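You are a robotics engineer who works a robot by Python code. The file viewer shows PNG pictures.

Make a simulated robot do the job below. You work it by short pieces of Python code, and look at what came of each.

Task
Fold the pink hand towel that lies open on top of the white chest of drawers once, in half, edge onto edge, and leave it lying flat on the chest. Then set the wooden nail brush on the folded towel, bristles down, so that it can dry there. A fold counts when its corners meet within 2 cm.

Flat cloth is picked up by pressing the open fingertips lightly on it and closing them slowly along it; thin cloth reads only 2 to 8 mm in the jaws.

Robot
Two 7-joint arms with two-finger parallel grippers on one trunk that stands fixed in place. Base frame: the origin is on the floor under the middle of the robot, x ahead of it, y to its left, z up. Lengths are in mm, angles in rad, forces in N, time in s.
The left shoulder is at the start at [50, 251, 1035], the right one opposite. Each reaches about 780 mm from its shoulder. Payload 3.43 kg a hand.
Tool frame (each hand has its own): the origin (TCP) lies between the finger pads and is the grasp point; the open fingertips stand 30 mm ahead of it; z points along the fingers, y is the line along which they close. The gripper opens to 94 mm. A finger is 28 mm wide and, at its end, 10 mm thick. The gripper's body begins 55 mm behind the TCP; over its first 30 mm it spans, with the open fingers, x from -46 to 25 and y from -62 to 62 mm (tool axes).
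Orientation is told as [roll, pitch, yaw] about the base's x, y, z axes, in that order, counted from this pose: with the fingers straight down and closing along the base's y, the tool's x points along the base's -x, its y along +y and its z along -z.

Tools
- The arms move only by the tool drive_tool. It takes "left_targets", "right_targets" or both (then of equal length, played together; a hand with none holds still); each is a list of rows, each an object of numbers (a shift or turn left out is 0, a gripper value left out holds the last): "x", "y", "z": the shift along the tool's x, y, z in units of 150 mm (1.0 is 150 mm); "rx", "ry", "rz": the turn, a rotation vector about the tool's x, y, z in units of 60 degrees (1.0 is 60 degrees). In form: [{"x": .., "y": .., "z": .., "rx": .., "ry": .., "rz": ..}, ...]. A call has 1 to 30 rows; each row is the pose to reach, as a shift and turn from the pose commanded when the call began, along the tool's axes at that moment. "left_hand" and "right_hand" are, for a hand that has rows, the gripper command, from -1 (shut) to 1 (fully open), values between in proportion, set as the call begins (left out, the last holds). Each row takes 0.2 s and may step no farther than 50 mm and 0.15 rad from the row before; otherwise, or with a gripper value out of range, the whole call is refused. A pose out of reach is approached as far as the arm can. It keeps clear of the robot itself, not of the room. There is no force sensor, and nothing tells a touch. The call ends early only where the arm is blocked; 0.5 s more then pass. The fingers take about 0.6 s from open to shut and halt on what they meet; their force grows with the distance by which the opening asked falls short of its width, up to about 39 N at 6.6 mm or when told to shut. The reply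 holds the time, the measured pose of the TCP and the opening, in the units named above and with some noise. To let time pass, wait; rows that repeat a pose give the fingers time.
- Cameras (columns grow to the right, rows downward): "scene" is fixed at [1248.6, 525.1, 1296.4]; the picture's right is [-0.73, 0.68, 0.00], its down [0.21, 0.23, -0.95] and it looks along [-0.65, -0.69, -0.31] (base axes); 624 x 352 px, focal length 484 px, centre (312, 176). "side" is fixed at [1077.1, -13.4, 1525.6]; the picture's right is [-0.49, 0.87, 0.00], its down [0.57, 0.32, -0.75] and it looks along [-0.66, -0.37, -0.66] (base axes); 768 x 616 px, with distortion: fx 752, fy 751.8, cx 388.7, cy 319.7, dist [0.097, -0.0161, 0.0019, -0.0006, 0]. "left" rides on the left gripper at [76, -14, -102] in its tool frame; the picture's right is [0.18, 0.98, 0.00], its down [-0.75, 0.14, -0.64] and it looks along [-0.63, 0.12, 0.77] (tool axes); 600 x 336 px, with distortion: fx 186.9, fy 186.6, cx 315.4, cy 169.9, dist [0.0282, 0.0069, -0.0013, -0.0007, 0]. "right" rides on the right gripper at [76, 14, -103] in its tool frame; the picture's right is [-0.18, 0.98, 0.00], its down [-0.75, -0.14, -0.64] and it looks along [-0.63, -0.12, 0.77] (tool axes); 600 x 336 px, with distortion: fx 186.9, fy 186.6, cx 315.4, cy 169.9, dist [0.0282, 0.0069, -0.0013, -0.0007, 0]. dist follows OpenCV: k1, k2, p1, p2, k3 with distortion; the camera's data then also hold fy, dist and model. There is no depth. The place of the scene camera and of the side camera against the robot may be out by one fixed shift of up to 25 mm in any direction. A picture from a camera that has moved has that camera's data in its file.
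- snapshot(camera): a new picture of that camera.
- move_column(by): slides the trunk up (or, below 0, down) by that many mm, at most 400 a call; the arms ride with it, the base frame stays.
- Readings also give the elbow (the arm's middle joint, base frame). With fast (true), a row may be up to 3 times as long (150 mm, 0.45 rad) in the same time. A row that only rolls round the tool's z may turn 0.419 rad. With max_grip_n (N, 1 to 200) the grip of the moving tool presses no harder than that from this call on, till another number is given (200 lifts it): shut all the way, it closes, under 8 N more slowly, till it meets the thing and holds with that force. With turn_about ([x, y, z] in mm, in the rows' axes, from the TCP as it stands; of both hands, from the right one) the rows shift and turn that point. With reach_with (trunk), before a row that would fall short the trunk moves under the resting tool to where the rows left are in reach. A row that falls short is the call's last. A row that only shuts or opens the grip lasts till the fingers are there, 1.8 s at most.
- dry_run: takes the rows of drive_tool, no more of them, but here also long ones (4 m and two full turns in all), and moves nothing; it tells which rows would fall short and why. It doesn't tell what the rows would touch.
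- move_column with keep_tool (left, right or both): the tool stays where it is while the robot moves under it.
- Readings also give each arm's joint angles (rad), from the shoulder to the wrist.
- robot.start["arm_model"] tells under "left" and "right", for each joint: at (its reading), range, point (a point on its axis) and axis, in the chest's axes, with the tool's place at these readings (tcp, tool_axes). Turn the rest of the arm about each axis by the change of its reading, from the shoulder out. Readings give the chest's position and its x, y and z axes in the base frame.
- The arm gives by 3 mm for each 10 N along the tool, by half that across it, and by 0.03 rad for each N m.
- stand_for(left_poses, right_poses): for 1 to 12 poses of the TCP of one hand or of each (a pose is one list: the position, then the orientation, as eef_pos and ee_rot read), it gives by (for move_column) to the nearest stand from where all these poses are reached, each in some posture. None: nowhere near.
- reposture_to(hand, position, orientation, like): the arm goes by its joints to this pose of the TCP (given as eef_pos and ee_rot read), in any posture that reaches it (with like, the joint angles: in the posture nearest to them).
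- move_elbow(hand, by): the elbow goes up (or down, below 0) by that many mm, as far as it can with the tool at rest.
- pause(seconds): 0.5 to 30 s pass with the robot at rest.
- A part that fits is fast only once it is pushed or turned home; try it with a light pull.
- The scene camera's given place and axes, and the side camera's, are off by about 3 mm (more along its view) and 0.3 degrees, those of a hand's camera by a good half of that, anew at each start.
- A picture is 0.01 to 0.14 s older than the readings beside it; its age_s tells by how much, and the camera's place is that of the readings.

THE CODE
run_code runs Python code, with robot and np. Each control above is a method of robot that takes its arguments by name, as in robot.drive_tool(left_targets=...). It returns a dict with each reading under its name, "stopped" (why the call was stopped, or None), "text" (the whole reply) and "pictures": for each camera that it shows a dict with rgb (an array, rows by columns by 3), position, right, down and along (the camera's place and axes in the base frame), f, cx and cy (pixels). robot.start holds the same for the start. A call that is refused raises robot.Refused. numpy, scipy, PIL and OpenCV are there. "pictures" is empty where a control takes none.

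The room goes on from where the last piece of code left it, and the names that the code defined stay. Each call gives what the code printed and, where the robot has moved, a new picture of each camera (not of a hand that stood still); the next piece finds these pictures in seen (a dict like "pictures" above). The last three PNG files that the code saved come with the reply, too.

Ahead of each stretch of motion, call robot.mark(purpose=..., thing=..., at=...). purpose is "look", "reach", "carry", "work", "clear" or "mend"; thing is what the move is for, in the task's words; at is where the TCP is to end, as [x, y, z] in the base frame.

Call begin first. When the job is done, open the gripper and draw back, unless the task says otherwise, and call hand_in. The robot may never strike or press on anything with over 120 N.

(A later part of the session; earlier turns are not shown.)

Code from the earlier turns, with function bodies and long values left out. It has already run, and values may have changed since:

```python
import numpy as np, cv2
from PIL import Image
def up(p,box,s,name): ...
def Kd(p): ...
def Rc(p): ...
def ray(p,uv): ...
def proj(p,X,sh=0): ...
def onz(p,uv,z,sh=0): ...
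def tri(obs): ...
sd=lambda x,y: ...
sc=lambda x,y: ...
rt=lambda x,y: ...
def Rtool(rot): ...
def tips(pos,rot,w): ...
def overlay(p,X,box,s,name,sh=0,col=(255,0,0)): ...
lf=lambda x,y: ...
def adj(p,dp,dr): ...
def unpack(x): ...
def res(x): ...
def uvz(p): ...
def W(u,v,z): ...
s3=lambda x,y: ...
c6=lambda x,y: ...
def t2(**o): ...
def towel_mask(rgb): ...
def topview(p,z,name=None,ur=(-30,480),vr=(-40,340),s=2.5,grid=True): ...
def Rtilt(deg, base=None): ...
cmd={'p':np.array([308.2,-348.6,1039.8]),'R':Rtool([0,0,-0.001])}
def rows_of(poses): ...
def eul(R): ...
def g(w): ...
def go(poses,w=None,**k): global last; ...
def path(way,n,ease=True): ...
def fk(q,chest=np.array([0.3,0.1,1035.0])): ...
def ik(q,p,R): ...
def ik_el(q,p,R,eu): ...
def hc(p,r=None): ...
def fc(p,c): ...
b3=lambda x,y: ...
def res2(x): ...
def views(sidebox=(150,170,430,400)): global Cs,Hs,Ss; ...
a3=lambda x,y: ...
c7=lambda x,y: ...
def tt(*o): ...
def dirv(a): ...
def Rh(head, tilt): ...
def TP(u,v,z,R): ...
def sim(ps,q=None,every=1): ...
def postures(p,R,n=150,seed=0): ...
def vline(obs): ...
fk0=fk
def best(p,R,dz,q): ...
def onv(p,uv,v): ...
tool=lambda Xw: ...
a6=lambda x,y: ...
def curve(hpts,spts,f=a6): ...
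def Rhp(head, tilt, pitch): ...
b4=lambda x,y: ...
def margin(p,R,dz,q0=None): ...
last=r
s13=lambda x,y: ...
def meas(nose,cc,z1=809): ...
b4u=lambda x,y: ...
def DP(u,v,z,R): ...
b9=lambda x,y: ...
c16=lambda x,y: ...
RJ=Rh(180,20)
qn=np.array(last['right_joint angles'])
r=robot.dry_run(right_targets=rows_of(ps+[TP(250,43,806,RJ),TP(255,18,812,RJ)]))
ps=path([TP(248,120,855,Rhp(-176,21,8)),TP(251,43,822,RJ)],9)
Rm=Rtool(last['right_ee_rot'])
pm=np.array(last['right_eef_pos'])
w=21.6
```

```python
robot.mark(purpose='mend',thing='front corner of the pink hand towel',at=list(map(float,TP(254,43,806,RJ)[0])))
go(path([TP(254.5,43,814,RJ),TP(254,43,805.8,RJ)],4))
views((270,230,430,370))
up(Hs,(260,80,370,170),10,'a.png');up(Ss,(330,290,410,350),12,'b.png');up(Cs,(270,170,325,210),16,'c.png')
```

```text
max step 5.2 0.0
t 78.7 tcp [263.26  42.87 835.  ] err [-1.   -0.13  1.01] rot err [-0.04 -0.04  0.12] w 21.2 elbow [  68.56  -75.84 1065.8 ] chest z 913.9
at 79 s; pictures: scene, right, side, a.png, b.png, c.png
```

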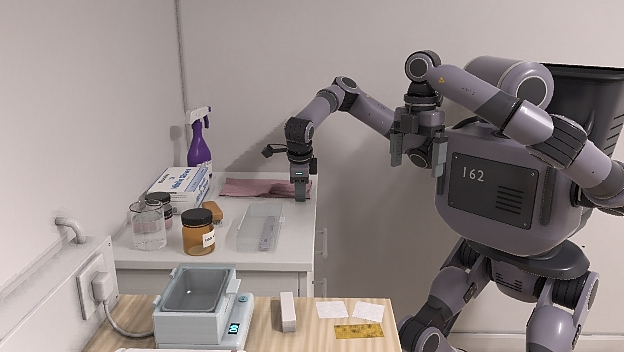

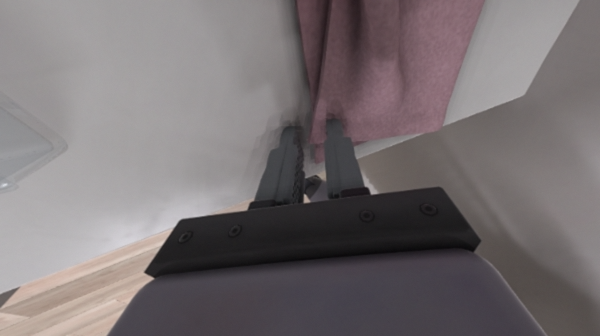

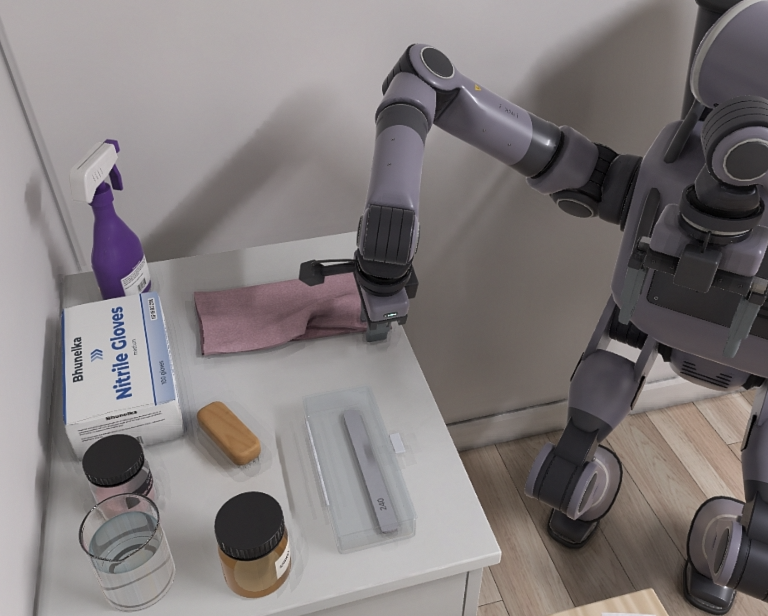

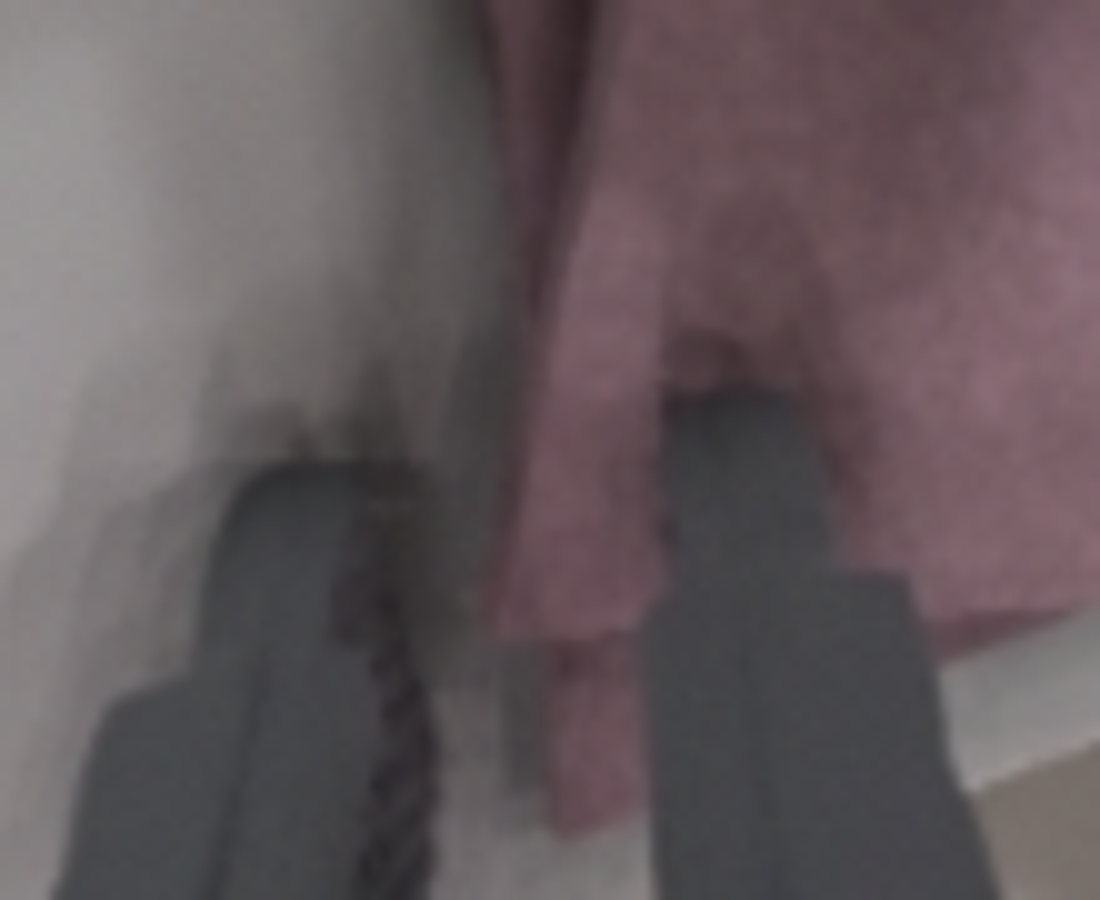

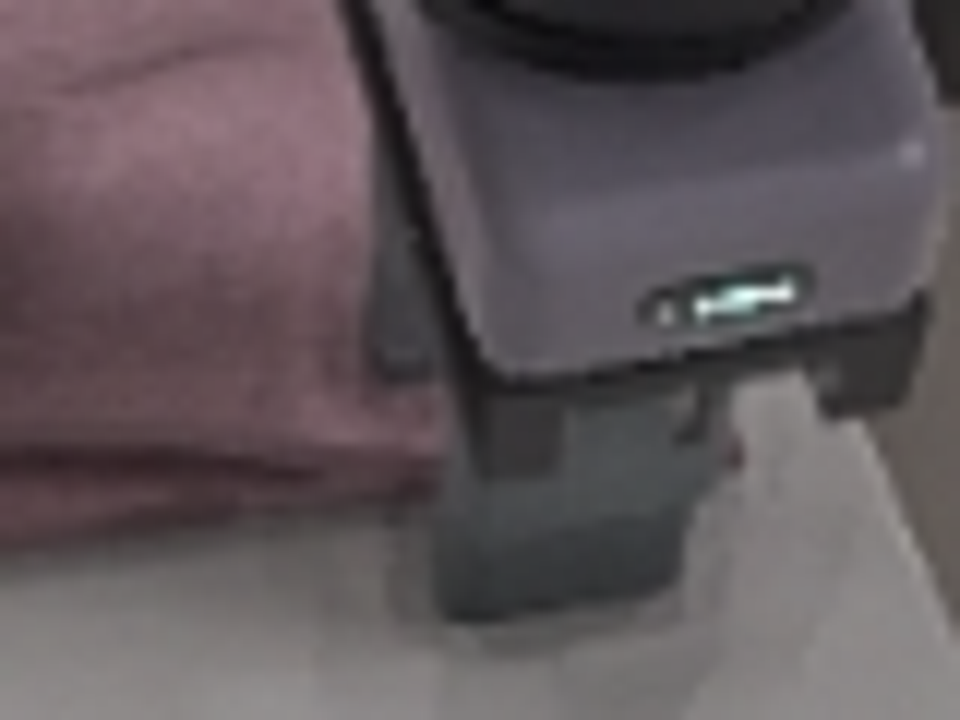

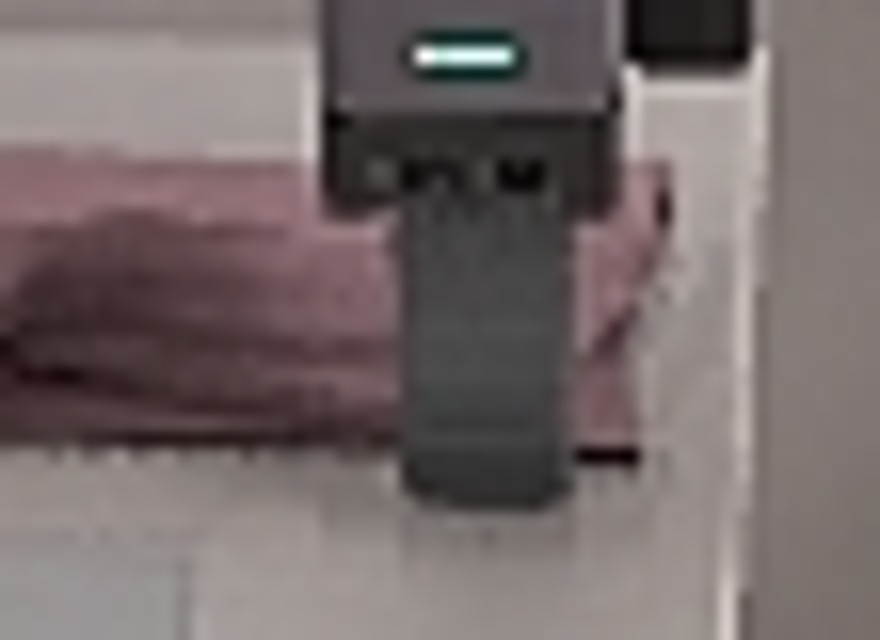

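```python
Rm=Rtool(last['right_ee_rot']);pm=np.array(last['right_eef_pos'])
w=21.2
h10=lambda x,y:(260+x/10-.5,80+y/10-.5)
for nm,(x,y) in dict(lo_in=(14,-w/2),lo_out=(14,-w/2-10),up_in=(14,w/2),up_out=(14,w/2+10),up_in0=(0,w/2),lo_in0=(0,-w/2)).items():
    X=pm+Rm@np.array([x,y,30]); px=np.array(proj(Hs,X)).ravel()[:2]
    print(nm,uvz(X),'px10',((px-[260,80]+.5)*10).round(0))
for nm,X in dict(A=(258,41,810),A2=(258,41,813),B=(255,17,803)).items():
    px=np.array(proj(Hs,W(*X))).ravel()[:2];print(nm,((px-[260,80]+.5)*10).round(0))
for z in (806,809,812,815):
    X=onz(Hs,h10(485,637),z);print(z,uvz(X),tool(X).round(1), uvz(onz(Hs,h10(520,400),z)),uvz(onz(Hs,h10(560,835),z-6)))
```

```text
lo_in [262.99  56.9  803.2 ] px10 [337. 428.]
lo_out [272.39  56.88 799.78] px10 [208. 451.]
up_in [243.07  56.94 810.45] px10 [617. 380.]
up_out [233.67  56.95 813.87] px10 [752. 356.]
up_in0 [243.04  42.94 810.43] px10 [646. 547.]
lo_in0 [262.96  42.9  803.18] px10 [382. 590.]
A [471. 628.]
A2 [483. 645.]
B [536. 811.]
806 [256.33  37.39 806.  ] [-5.5 -3.4 29.6] [249.45  55.76 806.  ] [252.68  11.15 800.  ]
809 [256.92  39.2  809.  ] [-3.7 -2.9 26.6] [250.2   57.15 809.  ] [253.33  13.46 803.  ]
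812 [257.52  41.01 812.  ] [-1.9 -2.5 23.6] [250.95  58.53 812.  ] [253.97  15.77 806.  ]
815 [258.11  42.82 815.  ] [-0.1 -2.  20.6] [251.7   59.91 815.  ] [254.62  18.08 809.  ]
at 79 s; pictures: none, as the robot has not moved
```

```python
go([TP(251,43,805.6,RJ),TP(251,43,804.4,RJ)])
go([TP(248,43,805.4,RJ),TP(246.5,43,806,RJ)],w=12)
views((270,230,430,370))
up(Hs,(260,80,370,170),10,'a.png');up(Ss,(330,290,410,350),12,'b.png');up(Cs,(270,170,325,210),16,'c.png')
```

```text
t 79.2 tcp [262.84  42.87 835.  ] err [ 1.58 -0.13  2.41] rot err [ 0.17 -0.33  0.18] w 21.8 elbow [  68.72  -77.82 1065.5 ] chest z 913.9
t 80.1 tcp [256.12  42.19 835.  ] err [-0.64 -0.81  0.81] rot err [-0.12 -0.04  0.12] w 11.8 elbow [  63.33  -75.16 1067.1 ] chest z 913.8
at 80 s; pictures: scene, right, side, a.png, b.png, c.png
```

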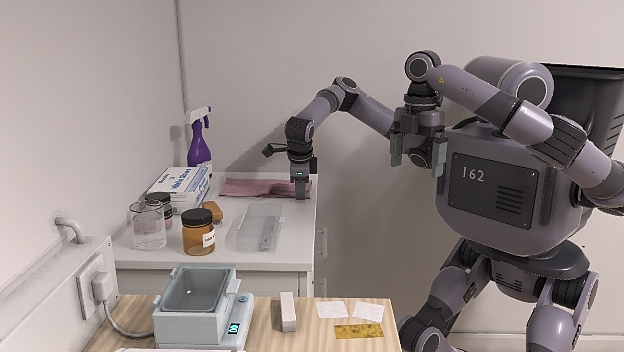

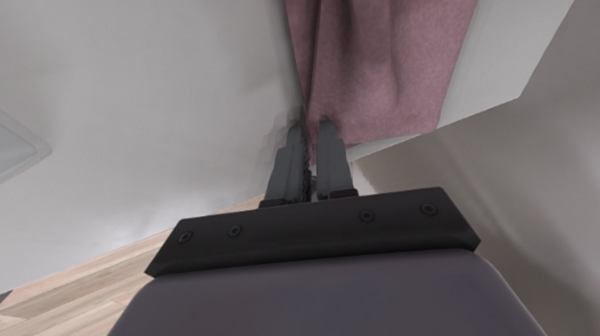

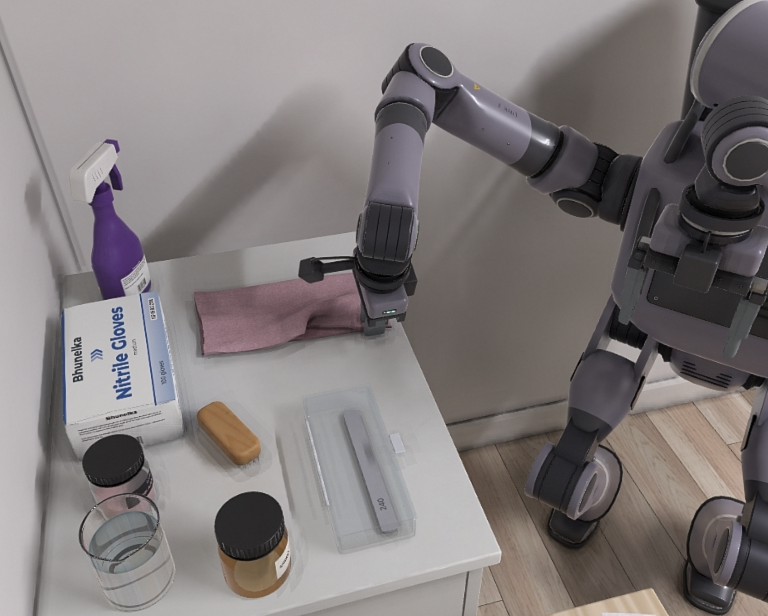

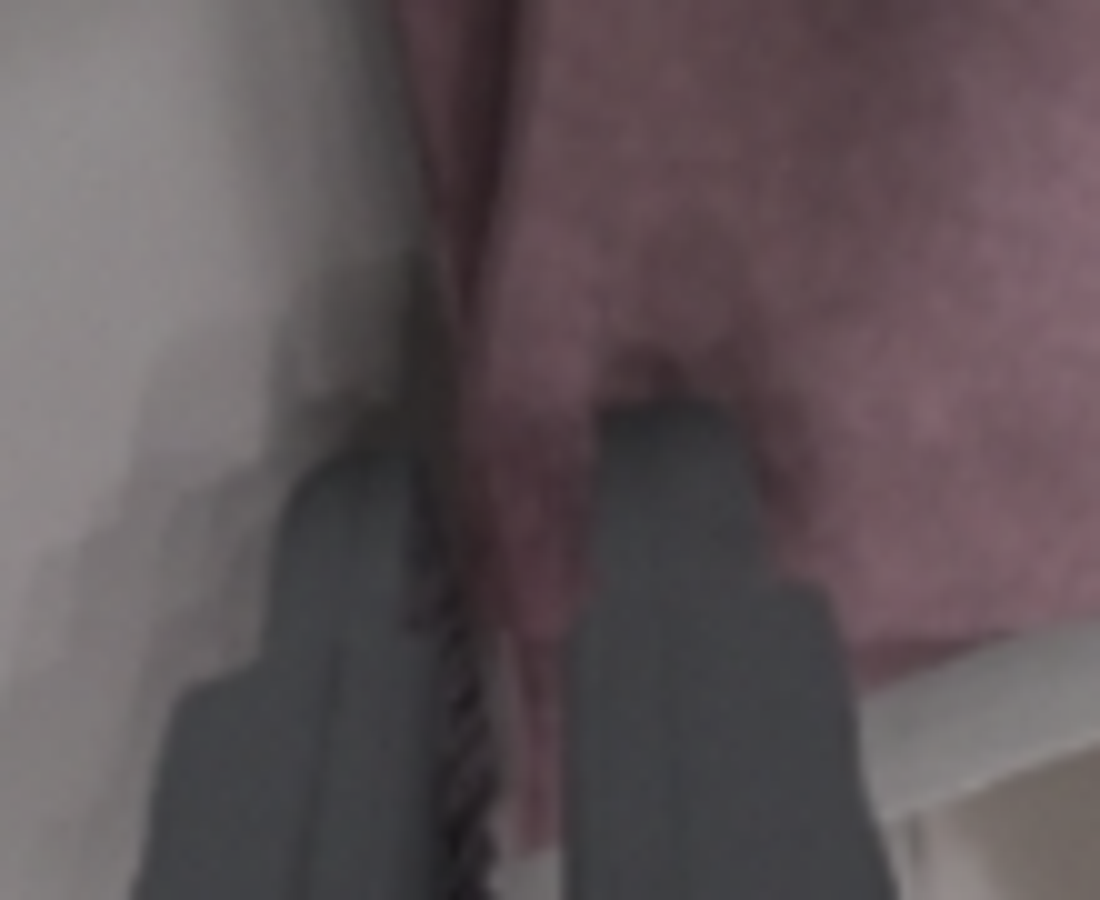

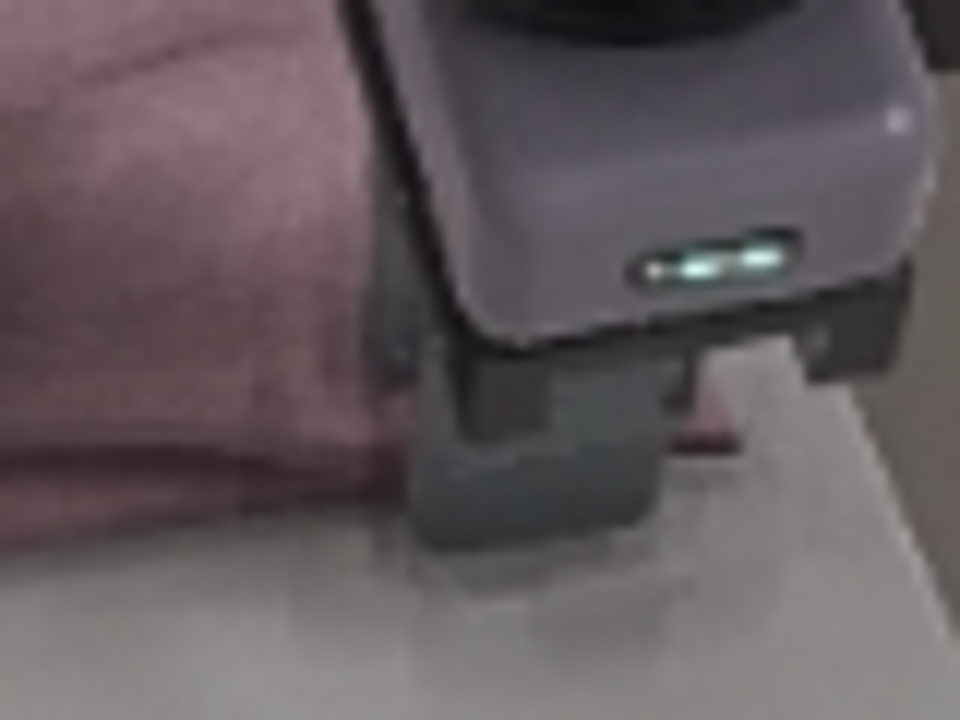

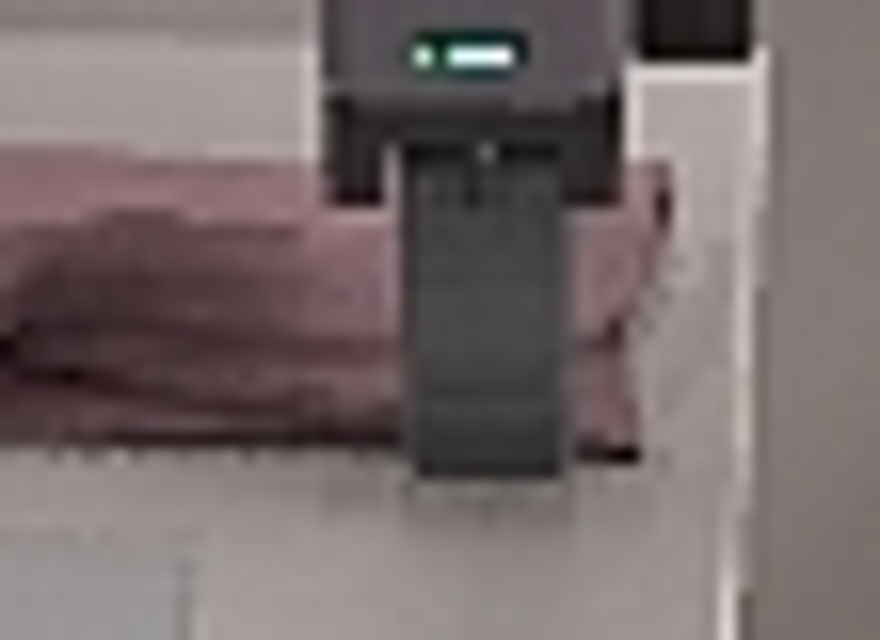

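```python
def QP(u,v,z,t,w,head=180):   # pose from the lower finger's inner corner
    R=Rh(head,t); X=W(u,v,z)+R[:,1]*w/2
    return (X-30*R[:,2],R)
print(uvz(cmd['p']+30*cmd['R'][:,2]-6*cmd['R'][:,1]))
sc_=[QP(250.5,43,805.6,26,12),QP(248.5,43,807.8,32,12),QP(246.5,43,809.6,38,12),QP(244,43,810.8,42,12),QP(240.5,43,811,42,12),QP(238,43,811,42,12)]
print(robot.dry_run(right_targets=rows_of(sc_+[QP(250,15,813,42,3)]))['text'])
q=sim([(p+[0,0,120],R) for p,R in sc_+[QP(245,30,815,42,3),QP(250,15,813,42,3)]],every=2)
print('left hand',uvz(last['left_eef_pos']))
```

```text
[252.14  43.   803.95]
every row is in reach
tip [245.11  43.   928.23] wrist [ 341.53   43.   1125.97] el [  86.94  -75.19 1193.2 ] [-0.66  2.34  0.53  1.62  2.   -1.72 -1.94]
tip [241.77  43.   933.29] wrist [ 377.2    43.   1106.67] el [ 130.03  -74.43 1198.44] [-0.75  2.47  0.51  1.55  2.   -1.82 -1.94]
tip [236.04  43.   935.01] wrist [ 383.24   43.   1098.52] el [ 139.27  -74.49 1198.42] [-0.77  2.5   0.49  1.54  2.   -1.86 -1.95]
tip [243.89  30.   936.  ] wrist [ 391.08   30.   1099.51] el [ 143.08  -76.71 1201.56] [-0.76  2.52  0.51  1.57  2.02 -1.86 -1.9 ]
tip [248.89  15.   934.  ] wrist [ 396.08   15.   1097.51] el [ 144.78  -78.61 1204.23] [-0.76  2.53  0.52  1.61  2.05 -1.85 -1.85]
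left hand [ 522.92 -217.35 1000.4 ]
at 80 s; pictures: scene, side
```

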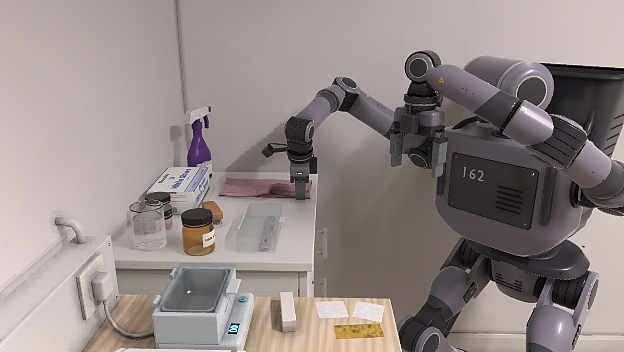

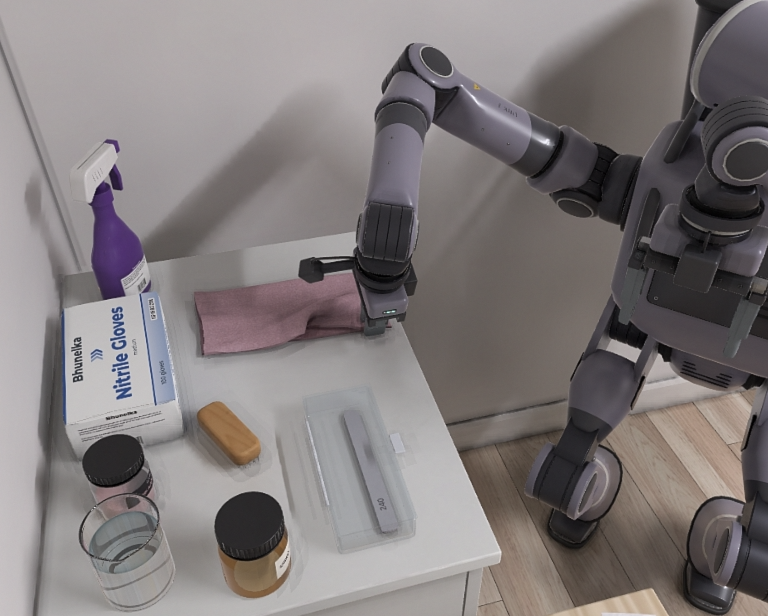

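```python
sc_=[QP(251.3,43,804.7,22.5,12),QP(250.4,43,805.6,25.5,12),QP(249.4,43,806.6,28.5,12),QP(248.4,43,807.6,31.5,12),QP(247.4,43,808.6,34.5,12),QP(246.2,43,809.5,37.5,12),QP(245,43,810.2,40,12),QP(243.5,43,810.4,40,12)]
robot.mark(purpose='mend',thing='front corner of the pink hand towel',at=list(map(float,sc_[-1][0])))
go(sc_)
def look():
    views((270,230,430,370))
    up(Hs,(260,80,370,170),10,'a.png');up(Ss,(300,270,420,360),9,'b.png');up(Cs,(260,165,325,210),16,'c.png')
look()
```

```text
t 82.0 tcp [257.81  44.18 837.  ] err [-0.38  1.18 -0.24] rot err [ 0.21 -0.29 -0.17] w 11.8 elbow [ 135.23  -73.12 1080.4 ] chest z 913.8
at 82 s; pictures: scene, right, side, a.png, b.png, c.png
```

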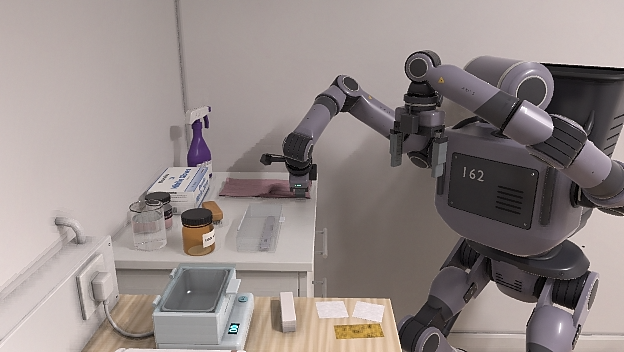

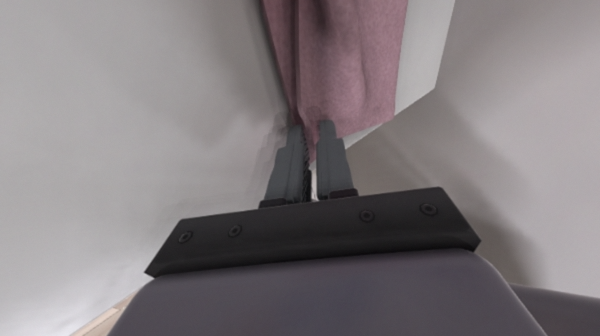

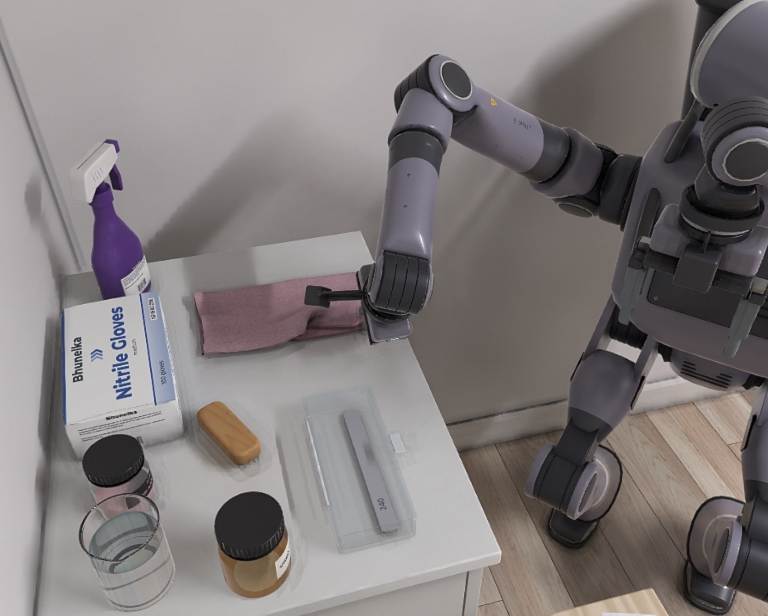

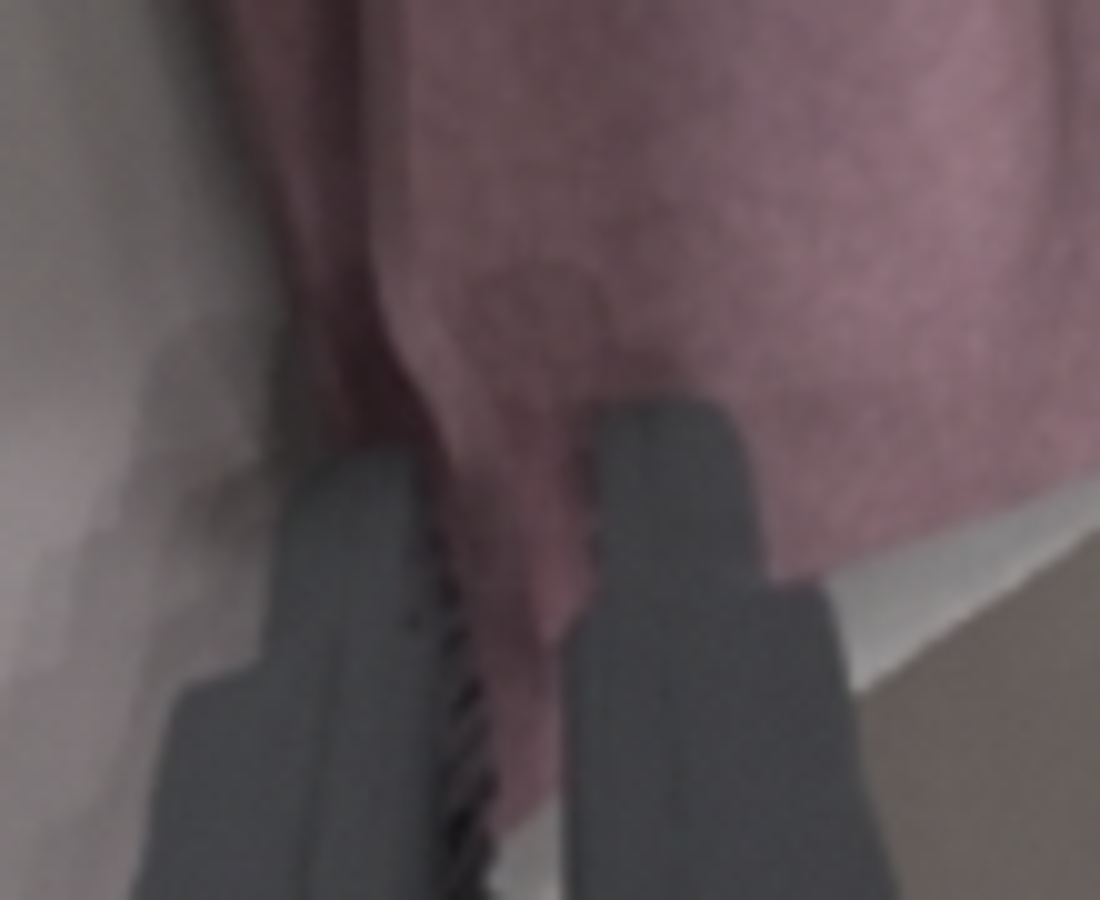

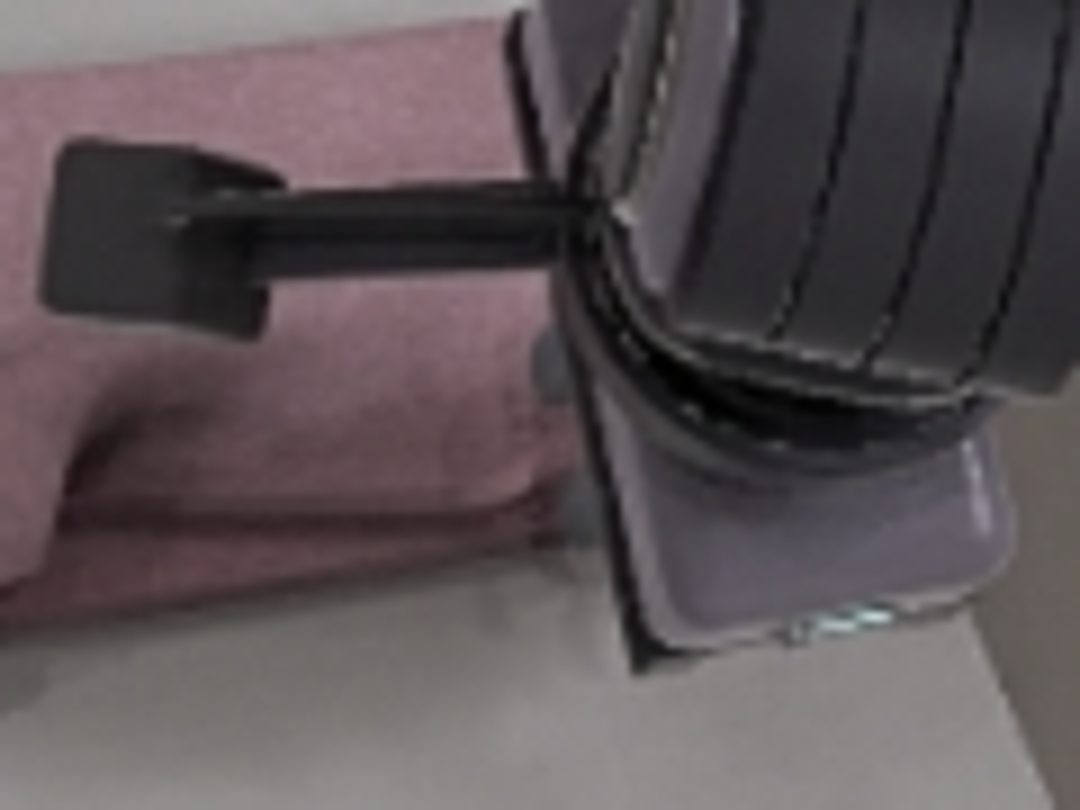

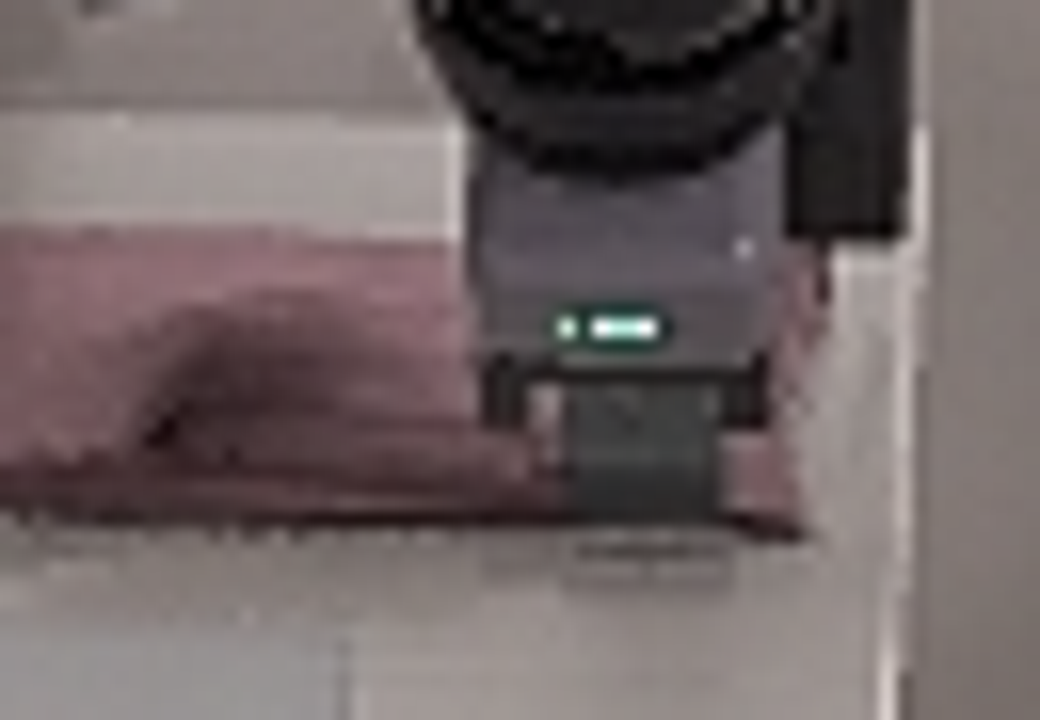

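```python
def enh(box=(280,95,340,175),s=14,name='a.png',gam=0.7,lo=25,hi=150):
    ims=[robot.snapshot(camera='right')['pictures']['right']['rgb'].astype(float) for _ in range(6)]
    im=np.mean(ims,0)[box[1]:box[3],box[0]:box[2]]
    im=np.clip((im-lo)/(hi-lo),0,1)**gam*255
    im=cv2.resize(im.astype(np.float32),None,fx=s,fy=s,interpolation=cv2.INTER_CUBIC)
    im=np.clip(im,0,255).astype(np.uint8).copy()
    Image.fromarray(im).save(name);return im
im=enh()
Rm=Rtool(last['right_ee_rot']);pm=np.array(last['right_eef_pos'])
im2=im.copy()
for y,col in ((-5.9+2.2,(0,255,0)),(5.9+2.2,(0,200,255))):
    for z in (30,20,10):
        a=[((np.array(proj(Hs,pm+Rm@np.array([x,y,z]))).ravel()[:2]-[280,95]+.5)*14).astype(int) for x in (14,0,-14)]
        cv2.line(im2,tuple(map(int,a[0])),tuple(map(int,a[2])),col,1)
        for q_ in a: cv2.circle(im2,tuple(map(int,q_)),3,col,-1)
Image.fromarray(im2).save('b.png')
Rm_=Rm
for z in (803,): print([uvz(onz(Hs,h10(*q),z)).round(0) for q in [(215,0),(290,290),(330,440),(505,830)]])
curve([(360,20),(372,260),(420,390),(450,470)],[(300+x/9-.5,270+y/9-.5) for x,y in [(70,510),(300,510),(480,505),(530,485),(545,440)]],f=h10)
```

```text
[array([244.,  87., 803.]), array([245.,  67., 803.]), array([245.,  55., 803.]), array([239.,  12., 803.])]
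(360, 20) [233.09  82.11 802.5 ] tool [37.96 -3.09 42.3 ] 0.4
(372, 260) [238.26  67.31 804.49] tool [23.15 -5.76 37.48] 0.2
(420, 390) [241.29  59.96 811.86] tool [15.8  -3.37 29.88] 0.0
(450, 470) [247.33  59.48 823.28] tool [15.32 -0.73 17.24] 0.0
at 82 s; pictures: a.png, b.png
```

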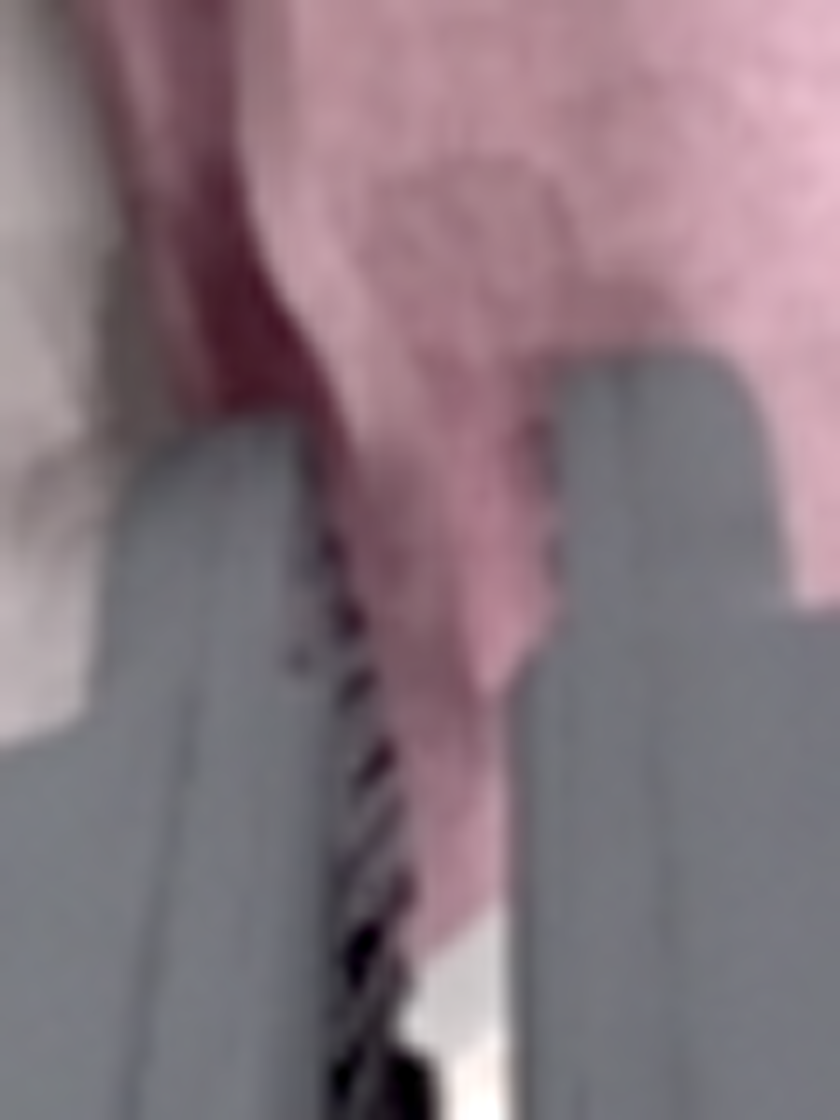

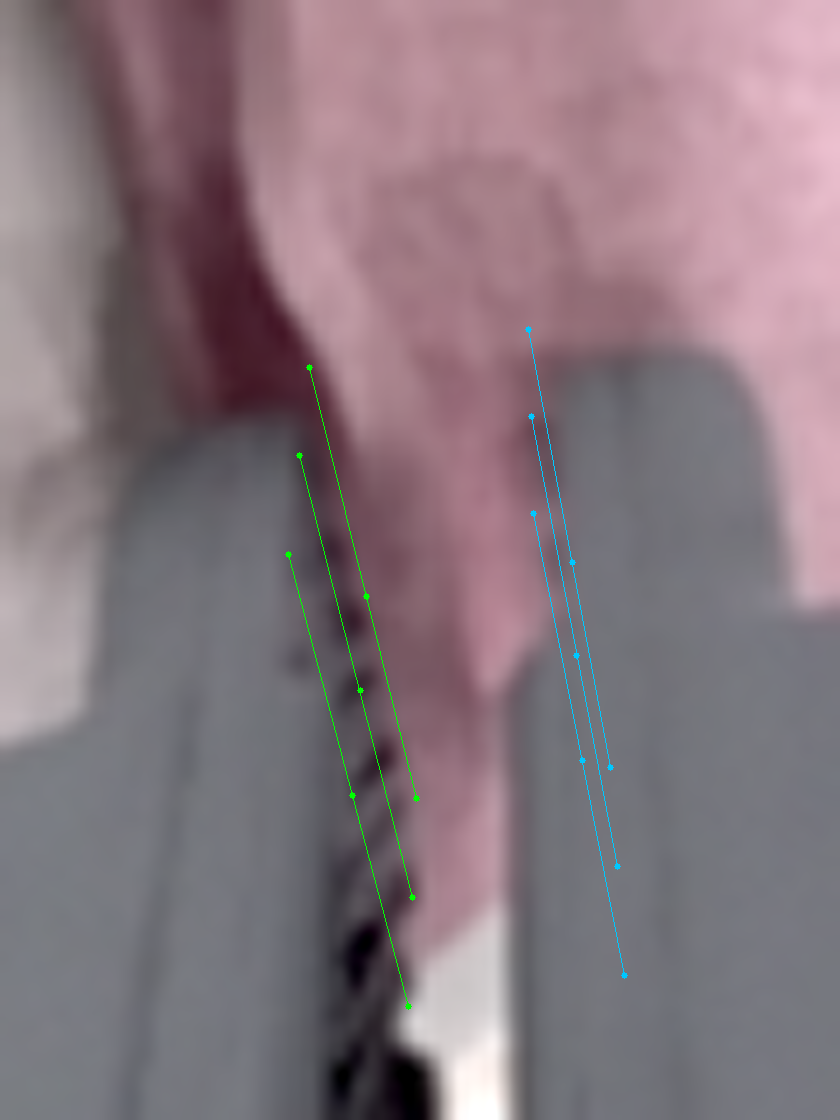

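```python
e14=lambda x,y:(280+x/14-.5,95+y/14-.5)
for z in (806,810,814,818,822,826,830):
    X=onz(Hs,e14(485,695),z);print(z,uvz(X),tool(X).round(1))
def avg(cam,n=8):
    ps=[robot.snapshot(camera=cam)['pictures'][cam] for _ in range(n)]
    return np.mean([p['rgb'].astype(float) for p in ps],0)
def show(im,box,s,name,lo=25,hi=170,gam=.8):
    im=im[box[1]:box[3],box[0]:box[2]];im=np.clip((im-lo)/(hi-lo),0,1)**gam*255
    im=np.clip(cv2.resize(im.astype(np.float32),None,fx=s,fy=s,interpolation=cv2.INTER_CUBIC),0,255).astype(np.uint8);Image.fromarray(im).save(name)
show(avg('side'),(335,295,385,345),20,'b.png');show(avg('scene'),(282,178,318,204),30,'c.png');show(avg('right'),(240,40,420,170),6,'a.png')
```

```text
806 [231.6   29.96 806.  ] [-14.2   0.4  40.6]
810 [234.19  32.88 810.  ] [-11.3   1.   35.9]
814 [236.77  35.79 814.  ] [-8.4  1.5 31.1]
818 [239.36  38.71 818.  ] [-5.4  2.1 26.4]
822 [241.95  41.62 822.  ] [-2.5  2.6 21.7]
826 [244.54  44.54 826.  ] [ 0.4  3.2 16.9]
830 [247.12  47.45 830.  ] [ 3.3  3.8 12.2]
at 82 s; pictures: b.png, c.png, a.png
```

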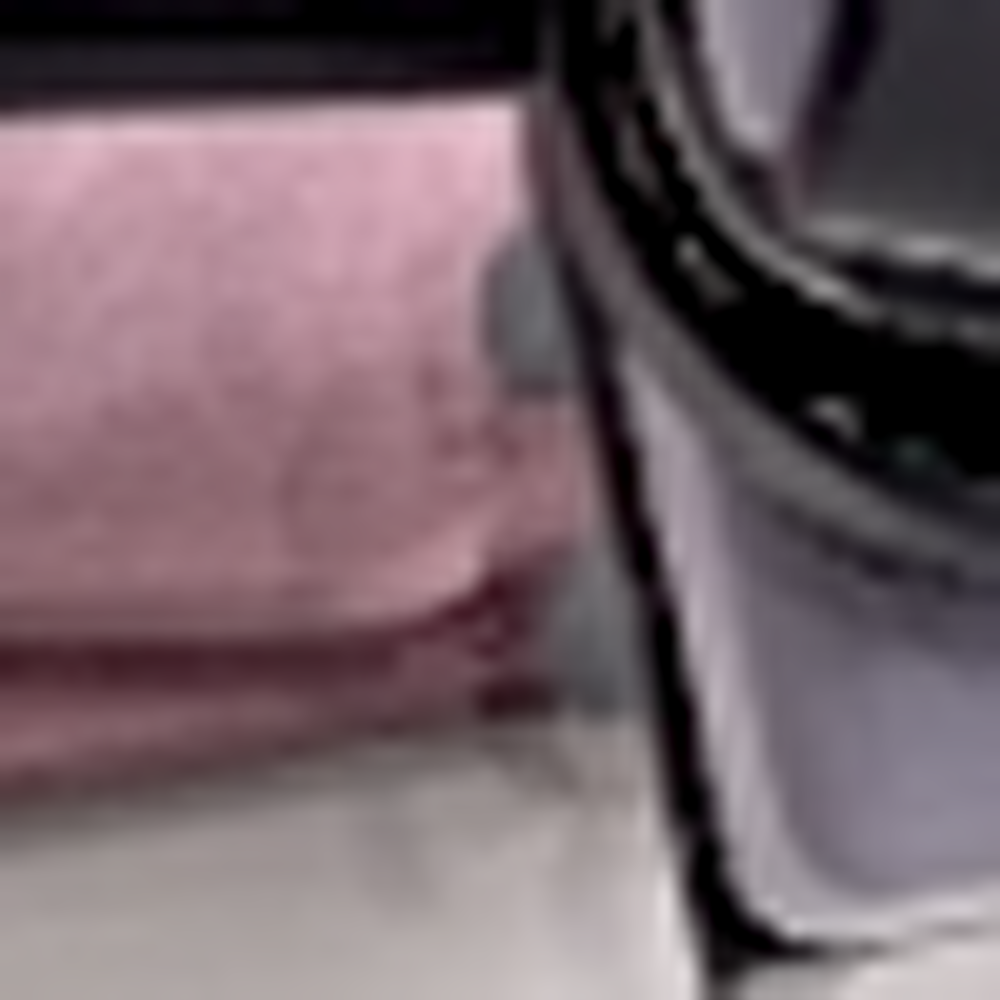

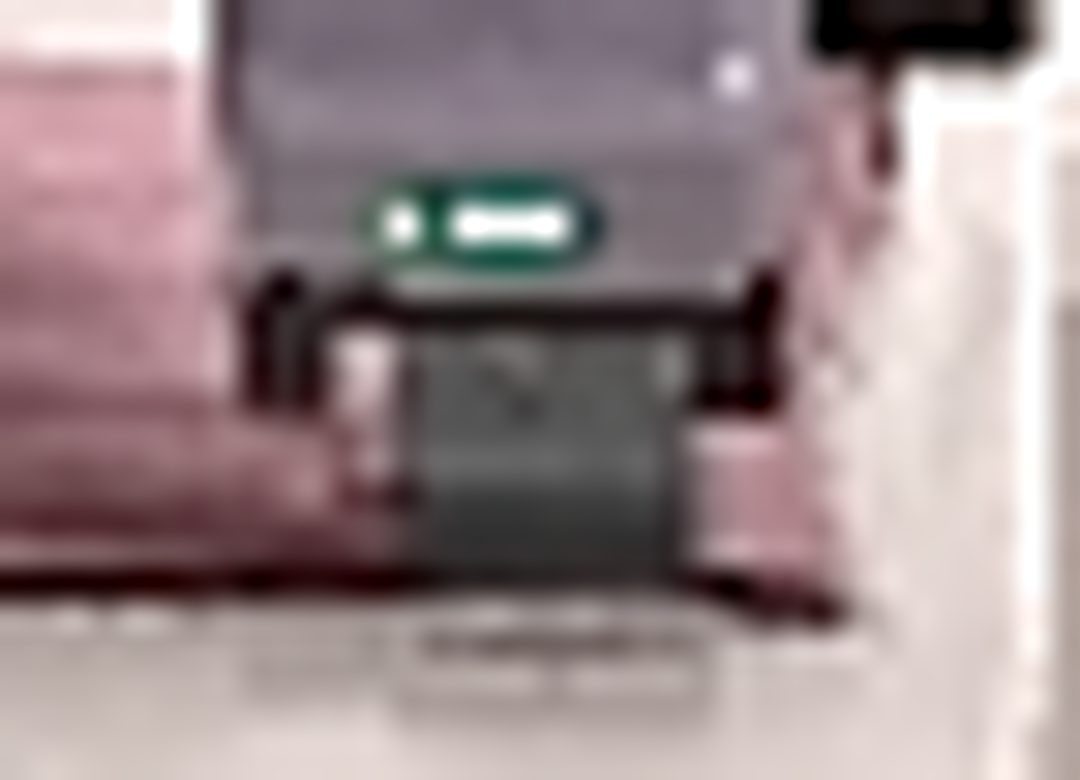

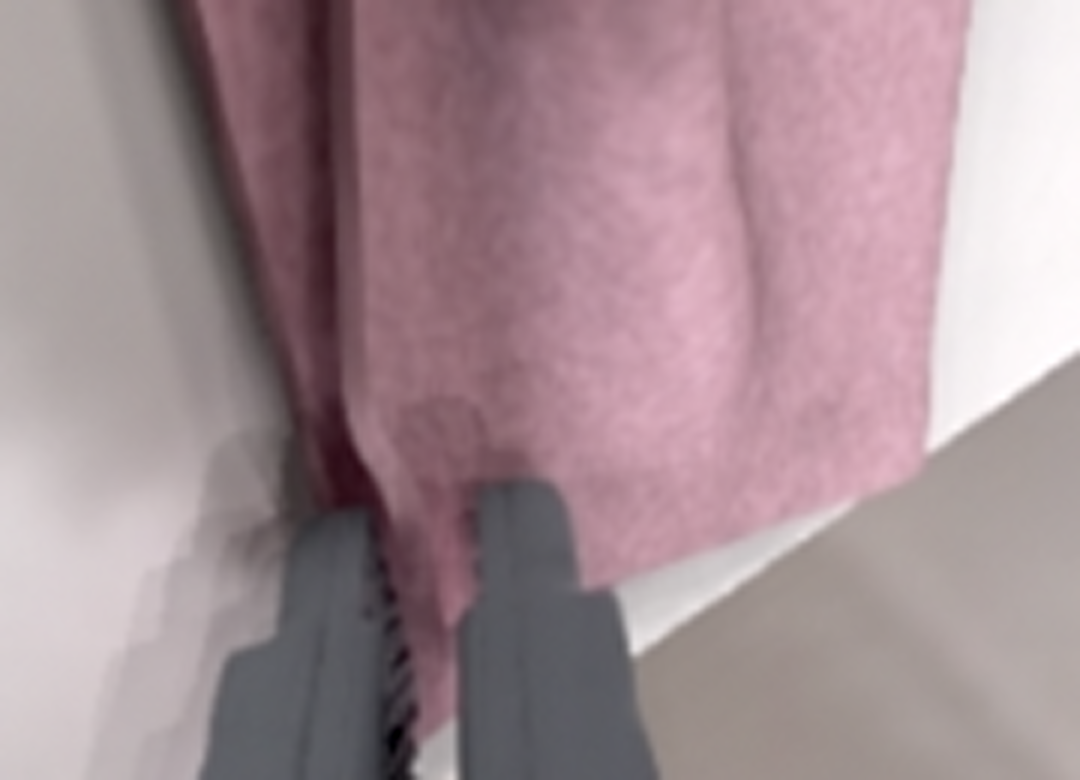

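```python
p0,R0_=cmd['p'].copy(),cmd['R'].copy()
go([(p0+1.5*R0_[:,2],R0_),(p0+2.5*R0_[:,2],R0_),(p0+2.5*R0_[:,2],R0_)],w=0)
look()
```

```text
t 82.7 tcp [255.91  42.4  835.3 ] err [-0.67 -0.6  -0.02] rot err [ 0.21 -0.29 -0.17] w 2.8 elbow [ 128.44  -73.16 1077.9 ] chest z 913.8
at 83 s; pictures: scene, right, side, a.png, b.png, c.png
```

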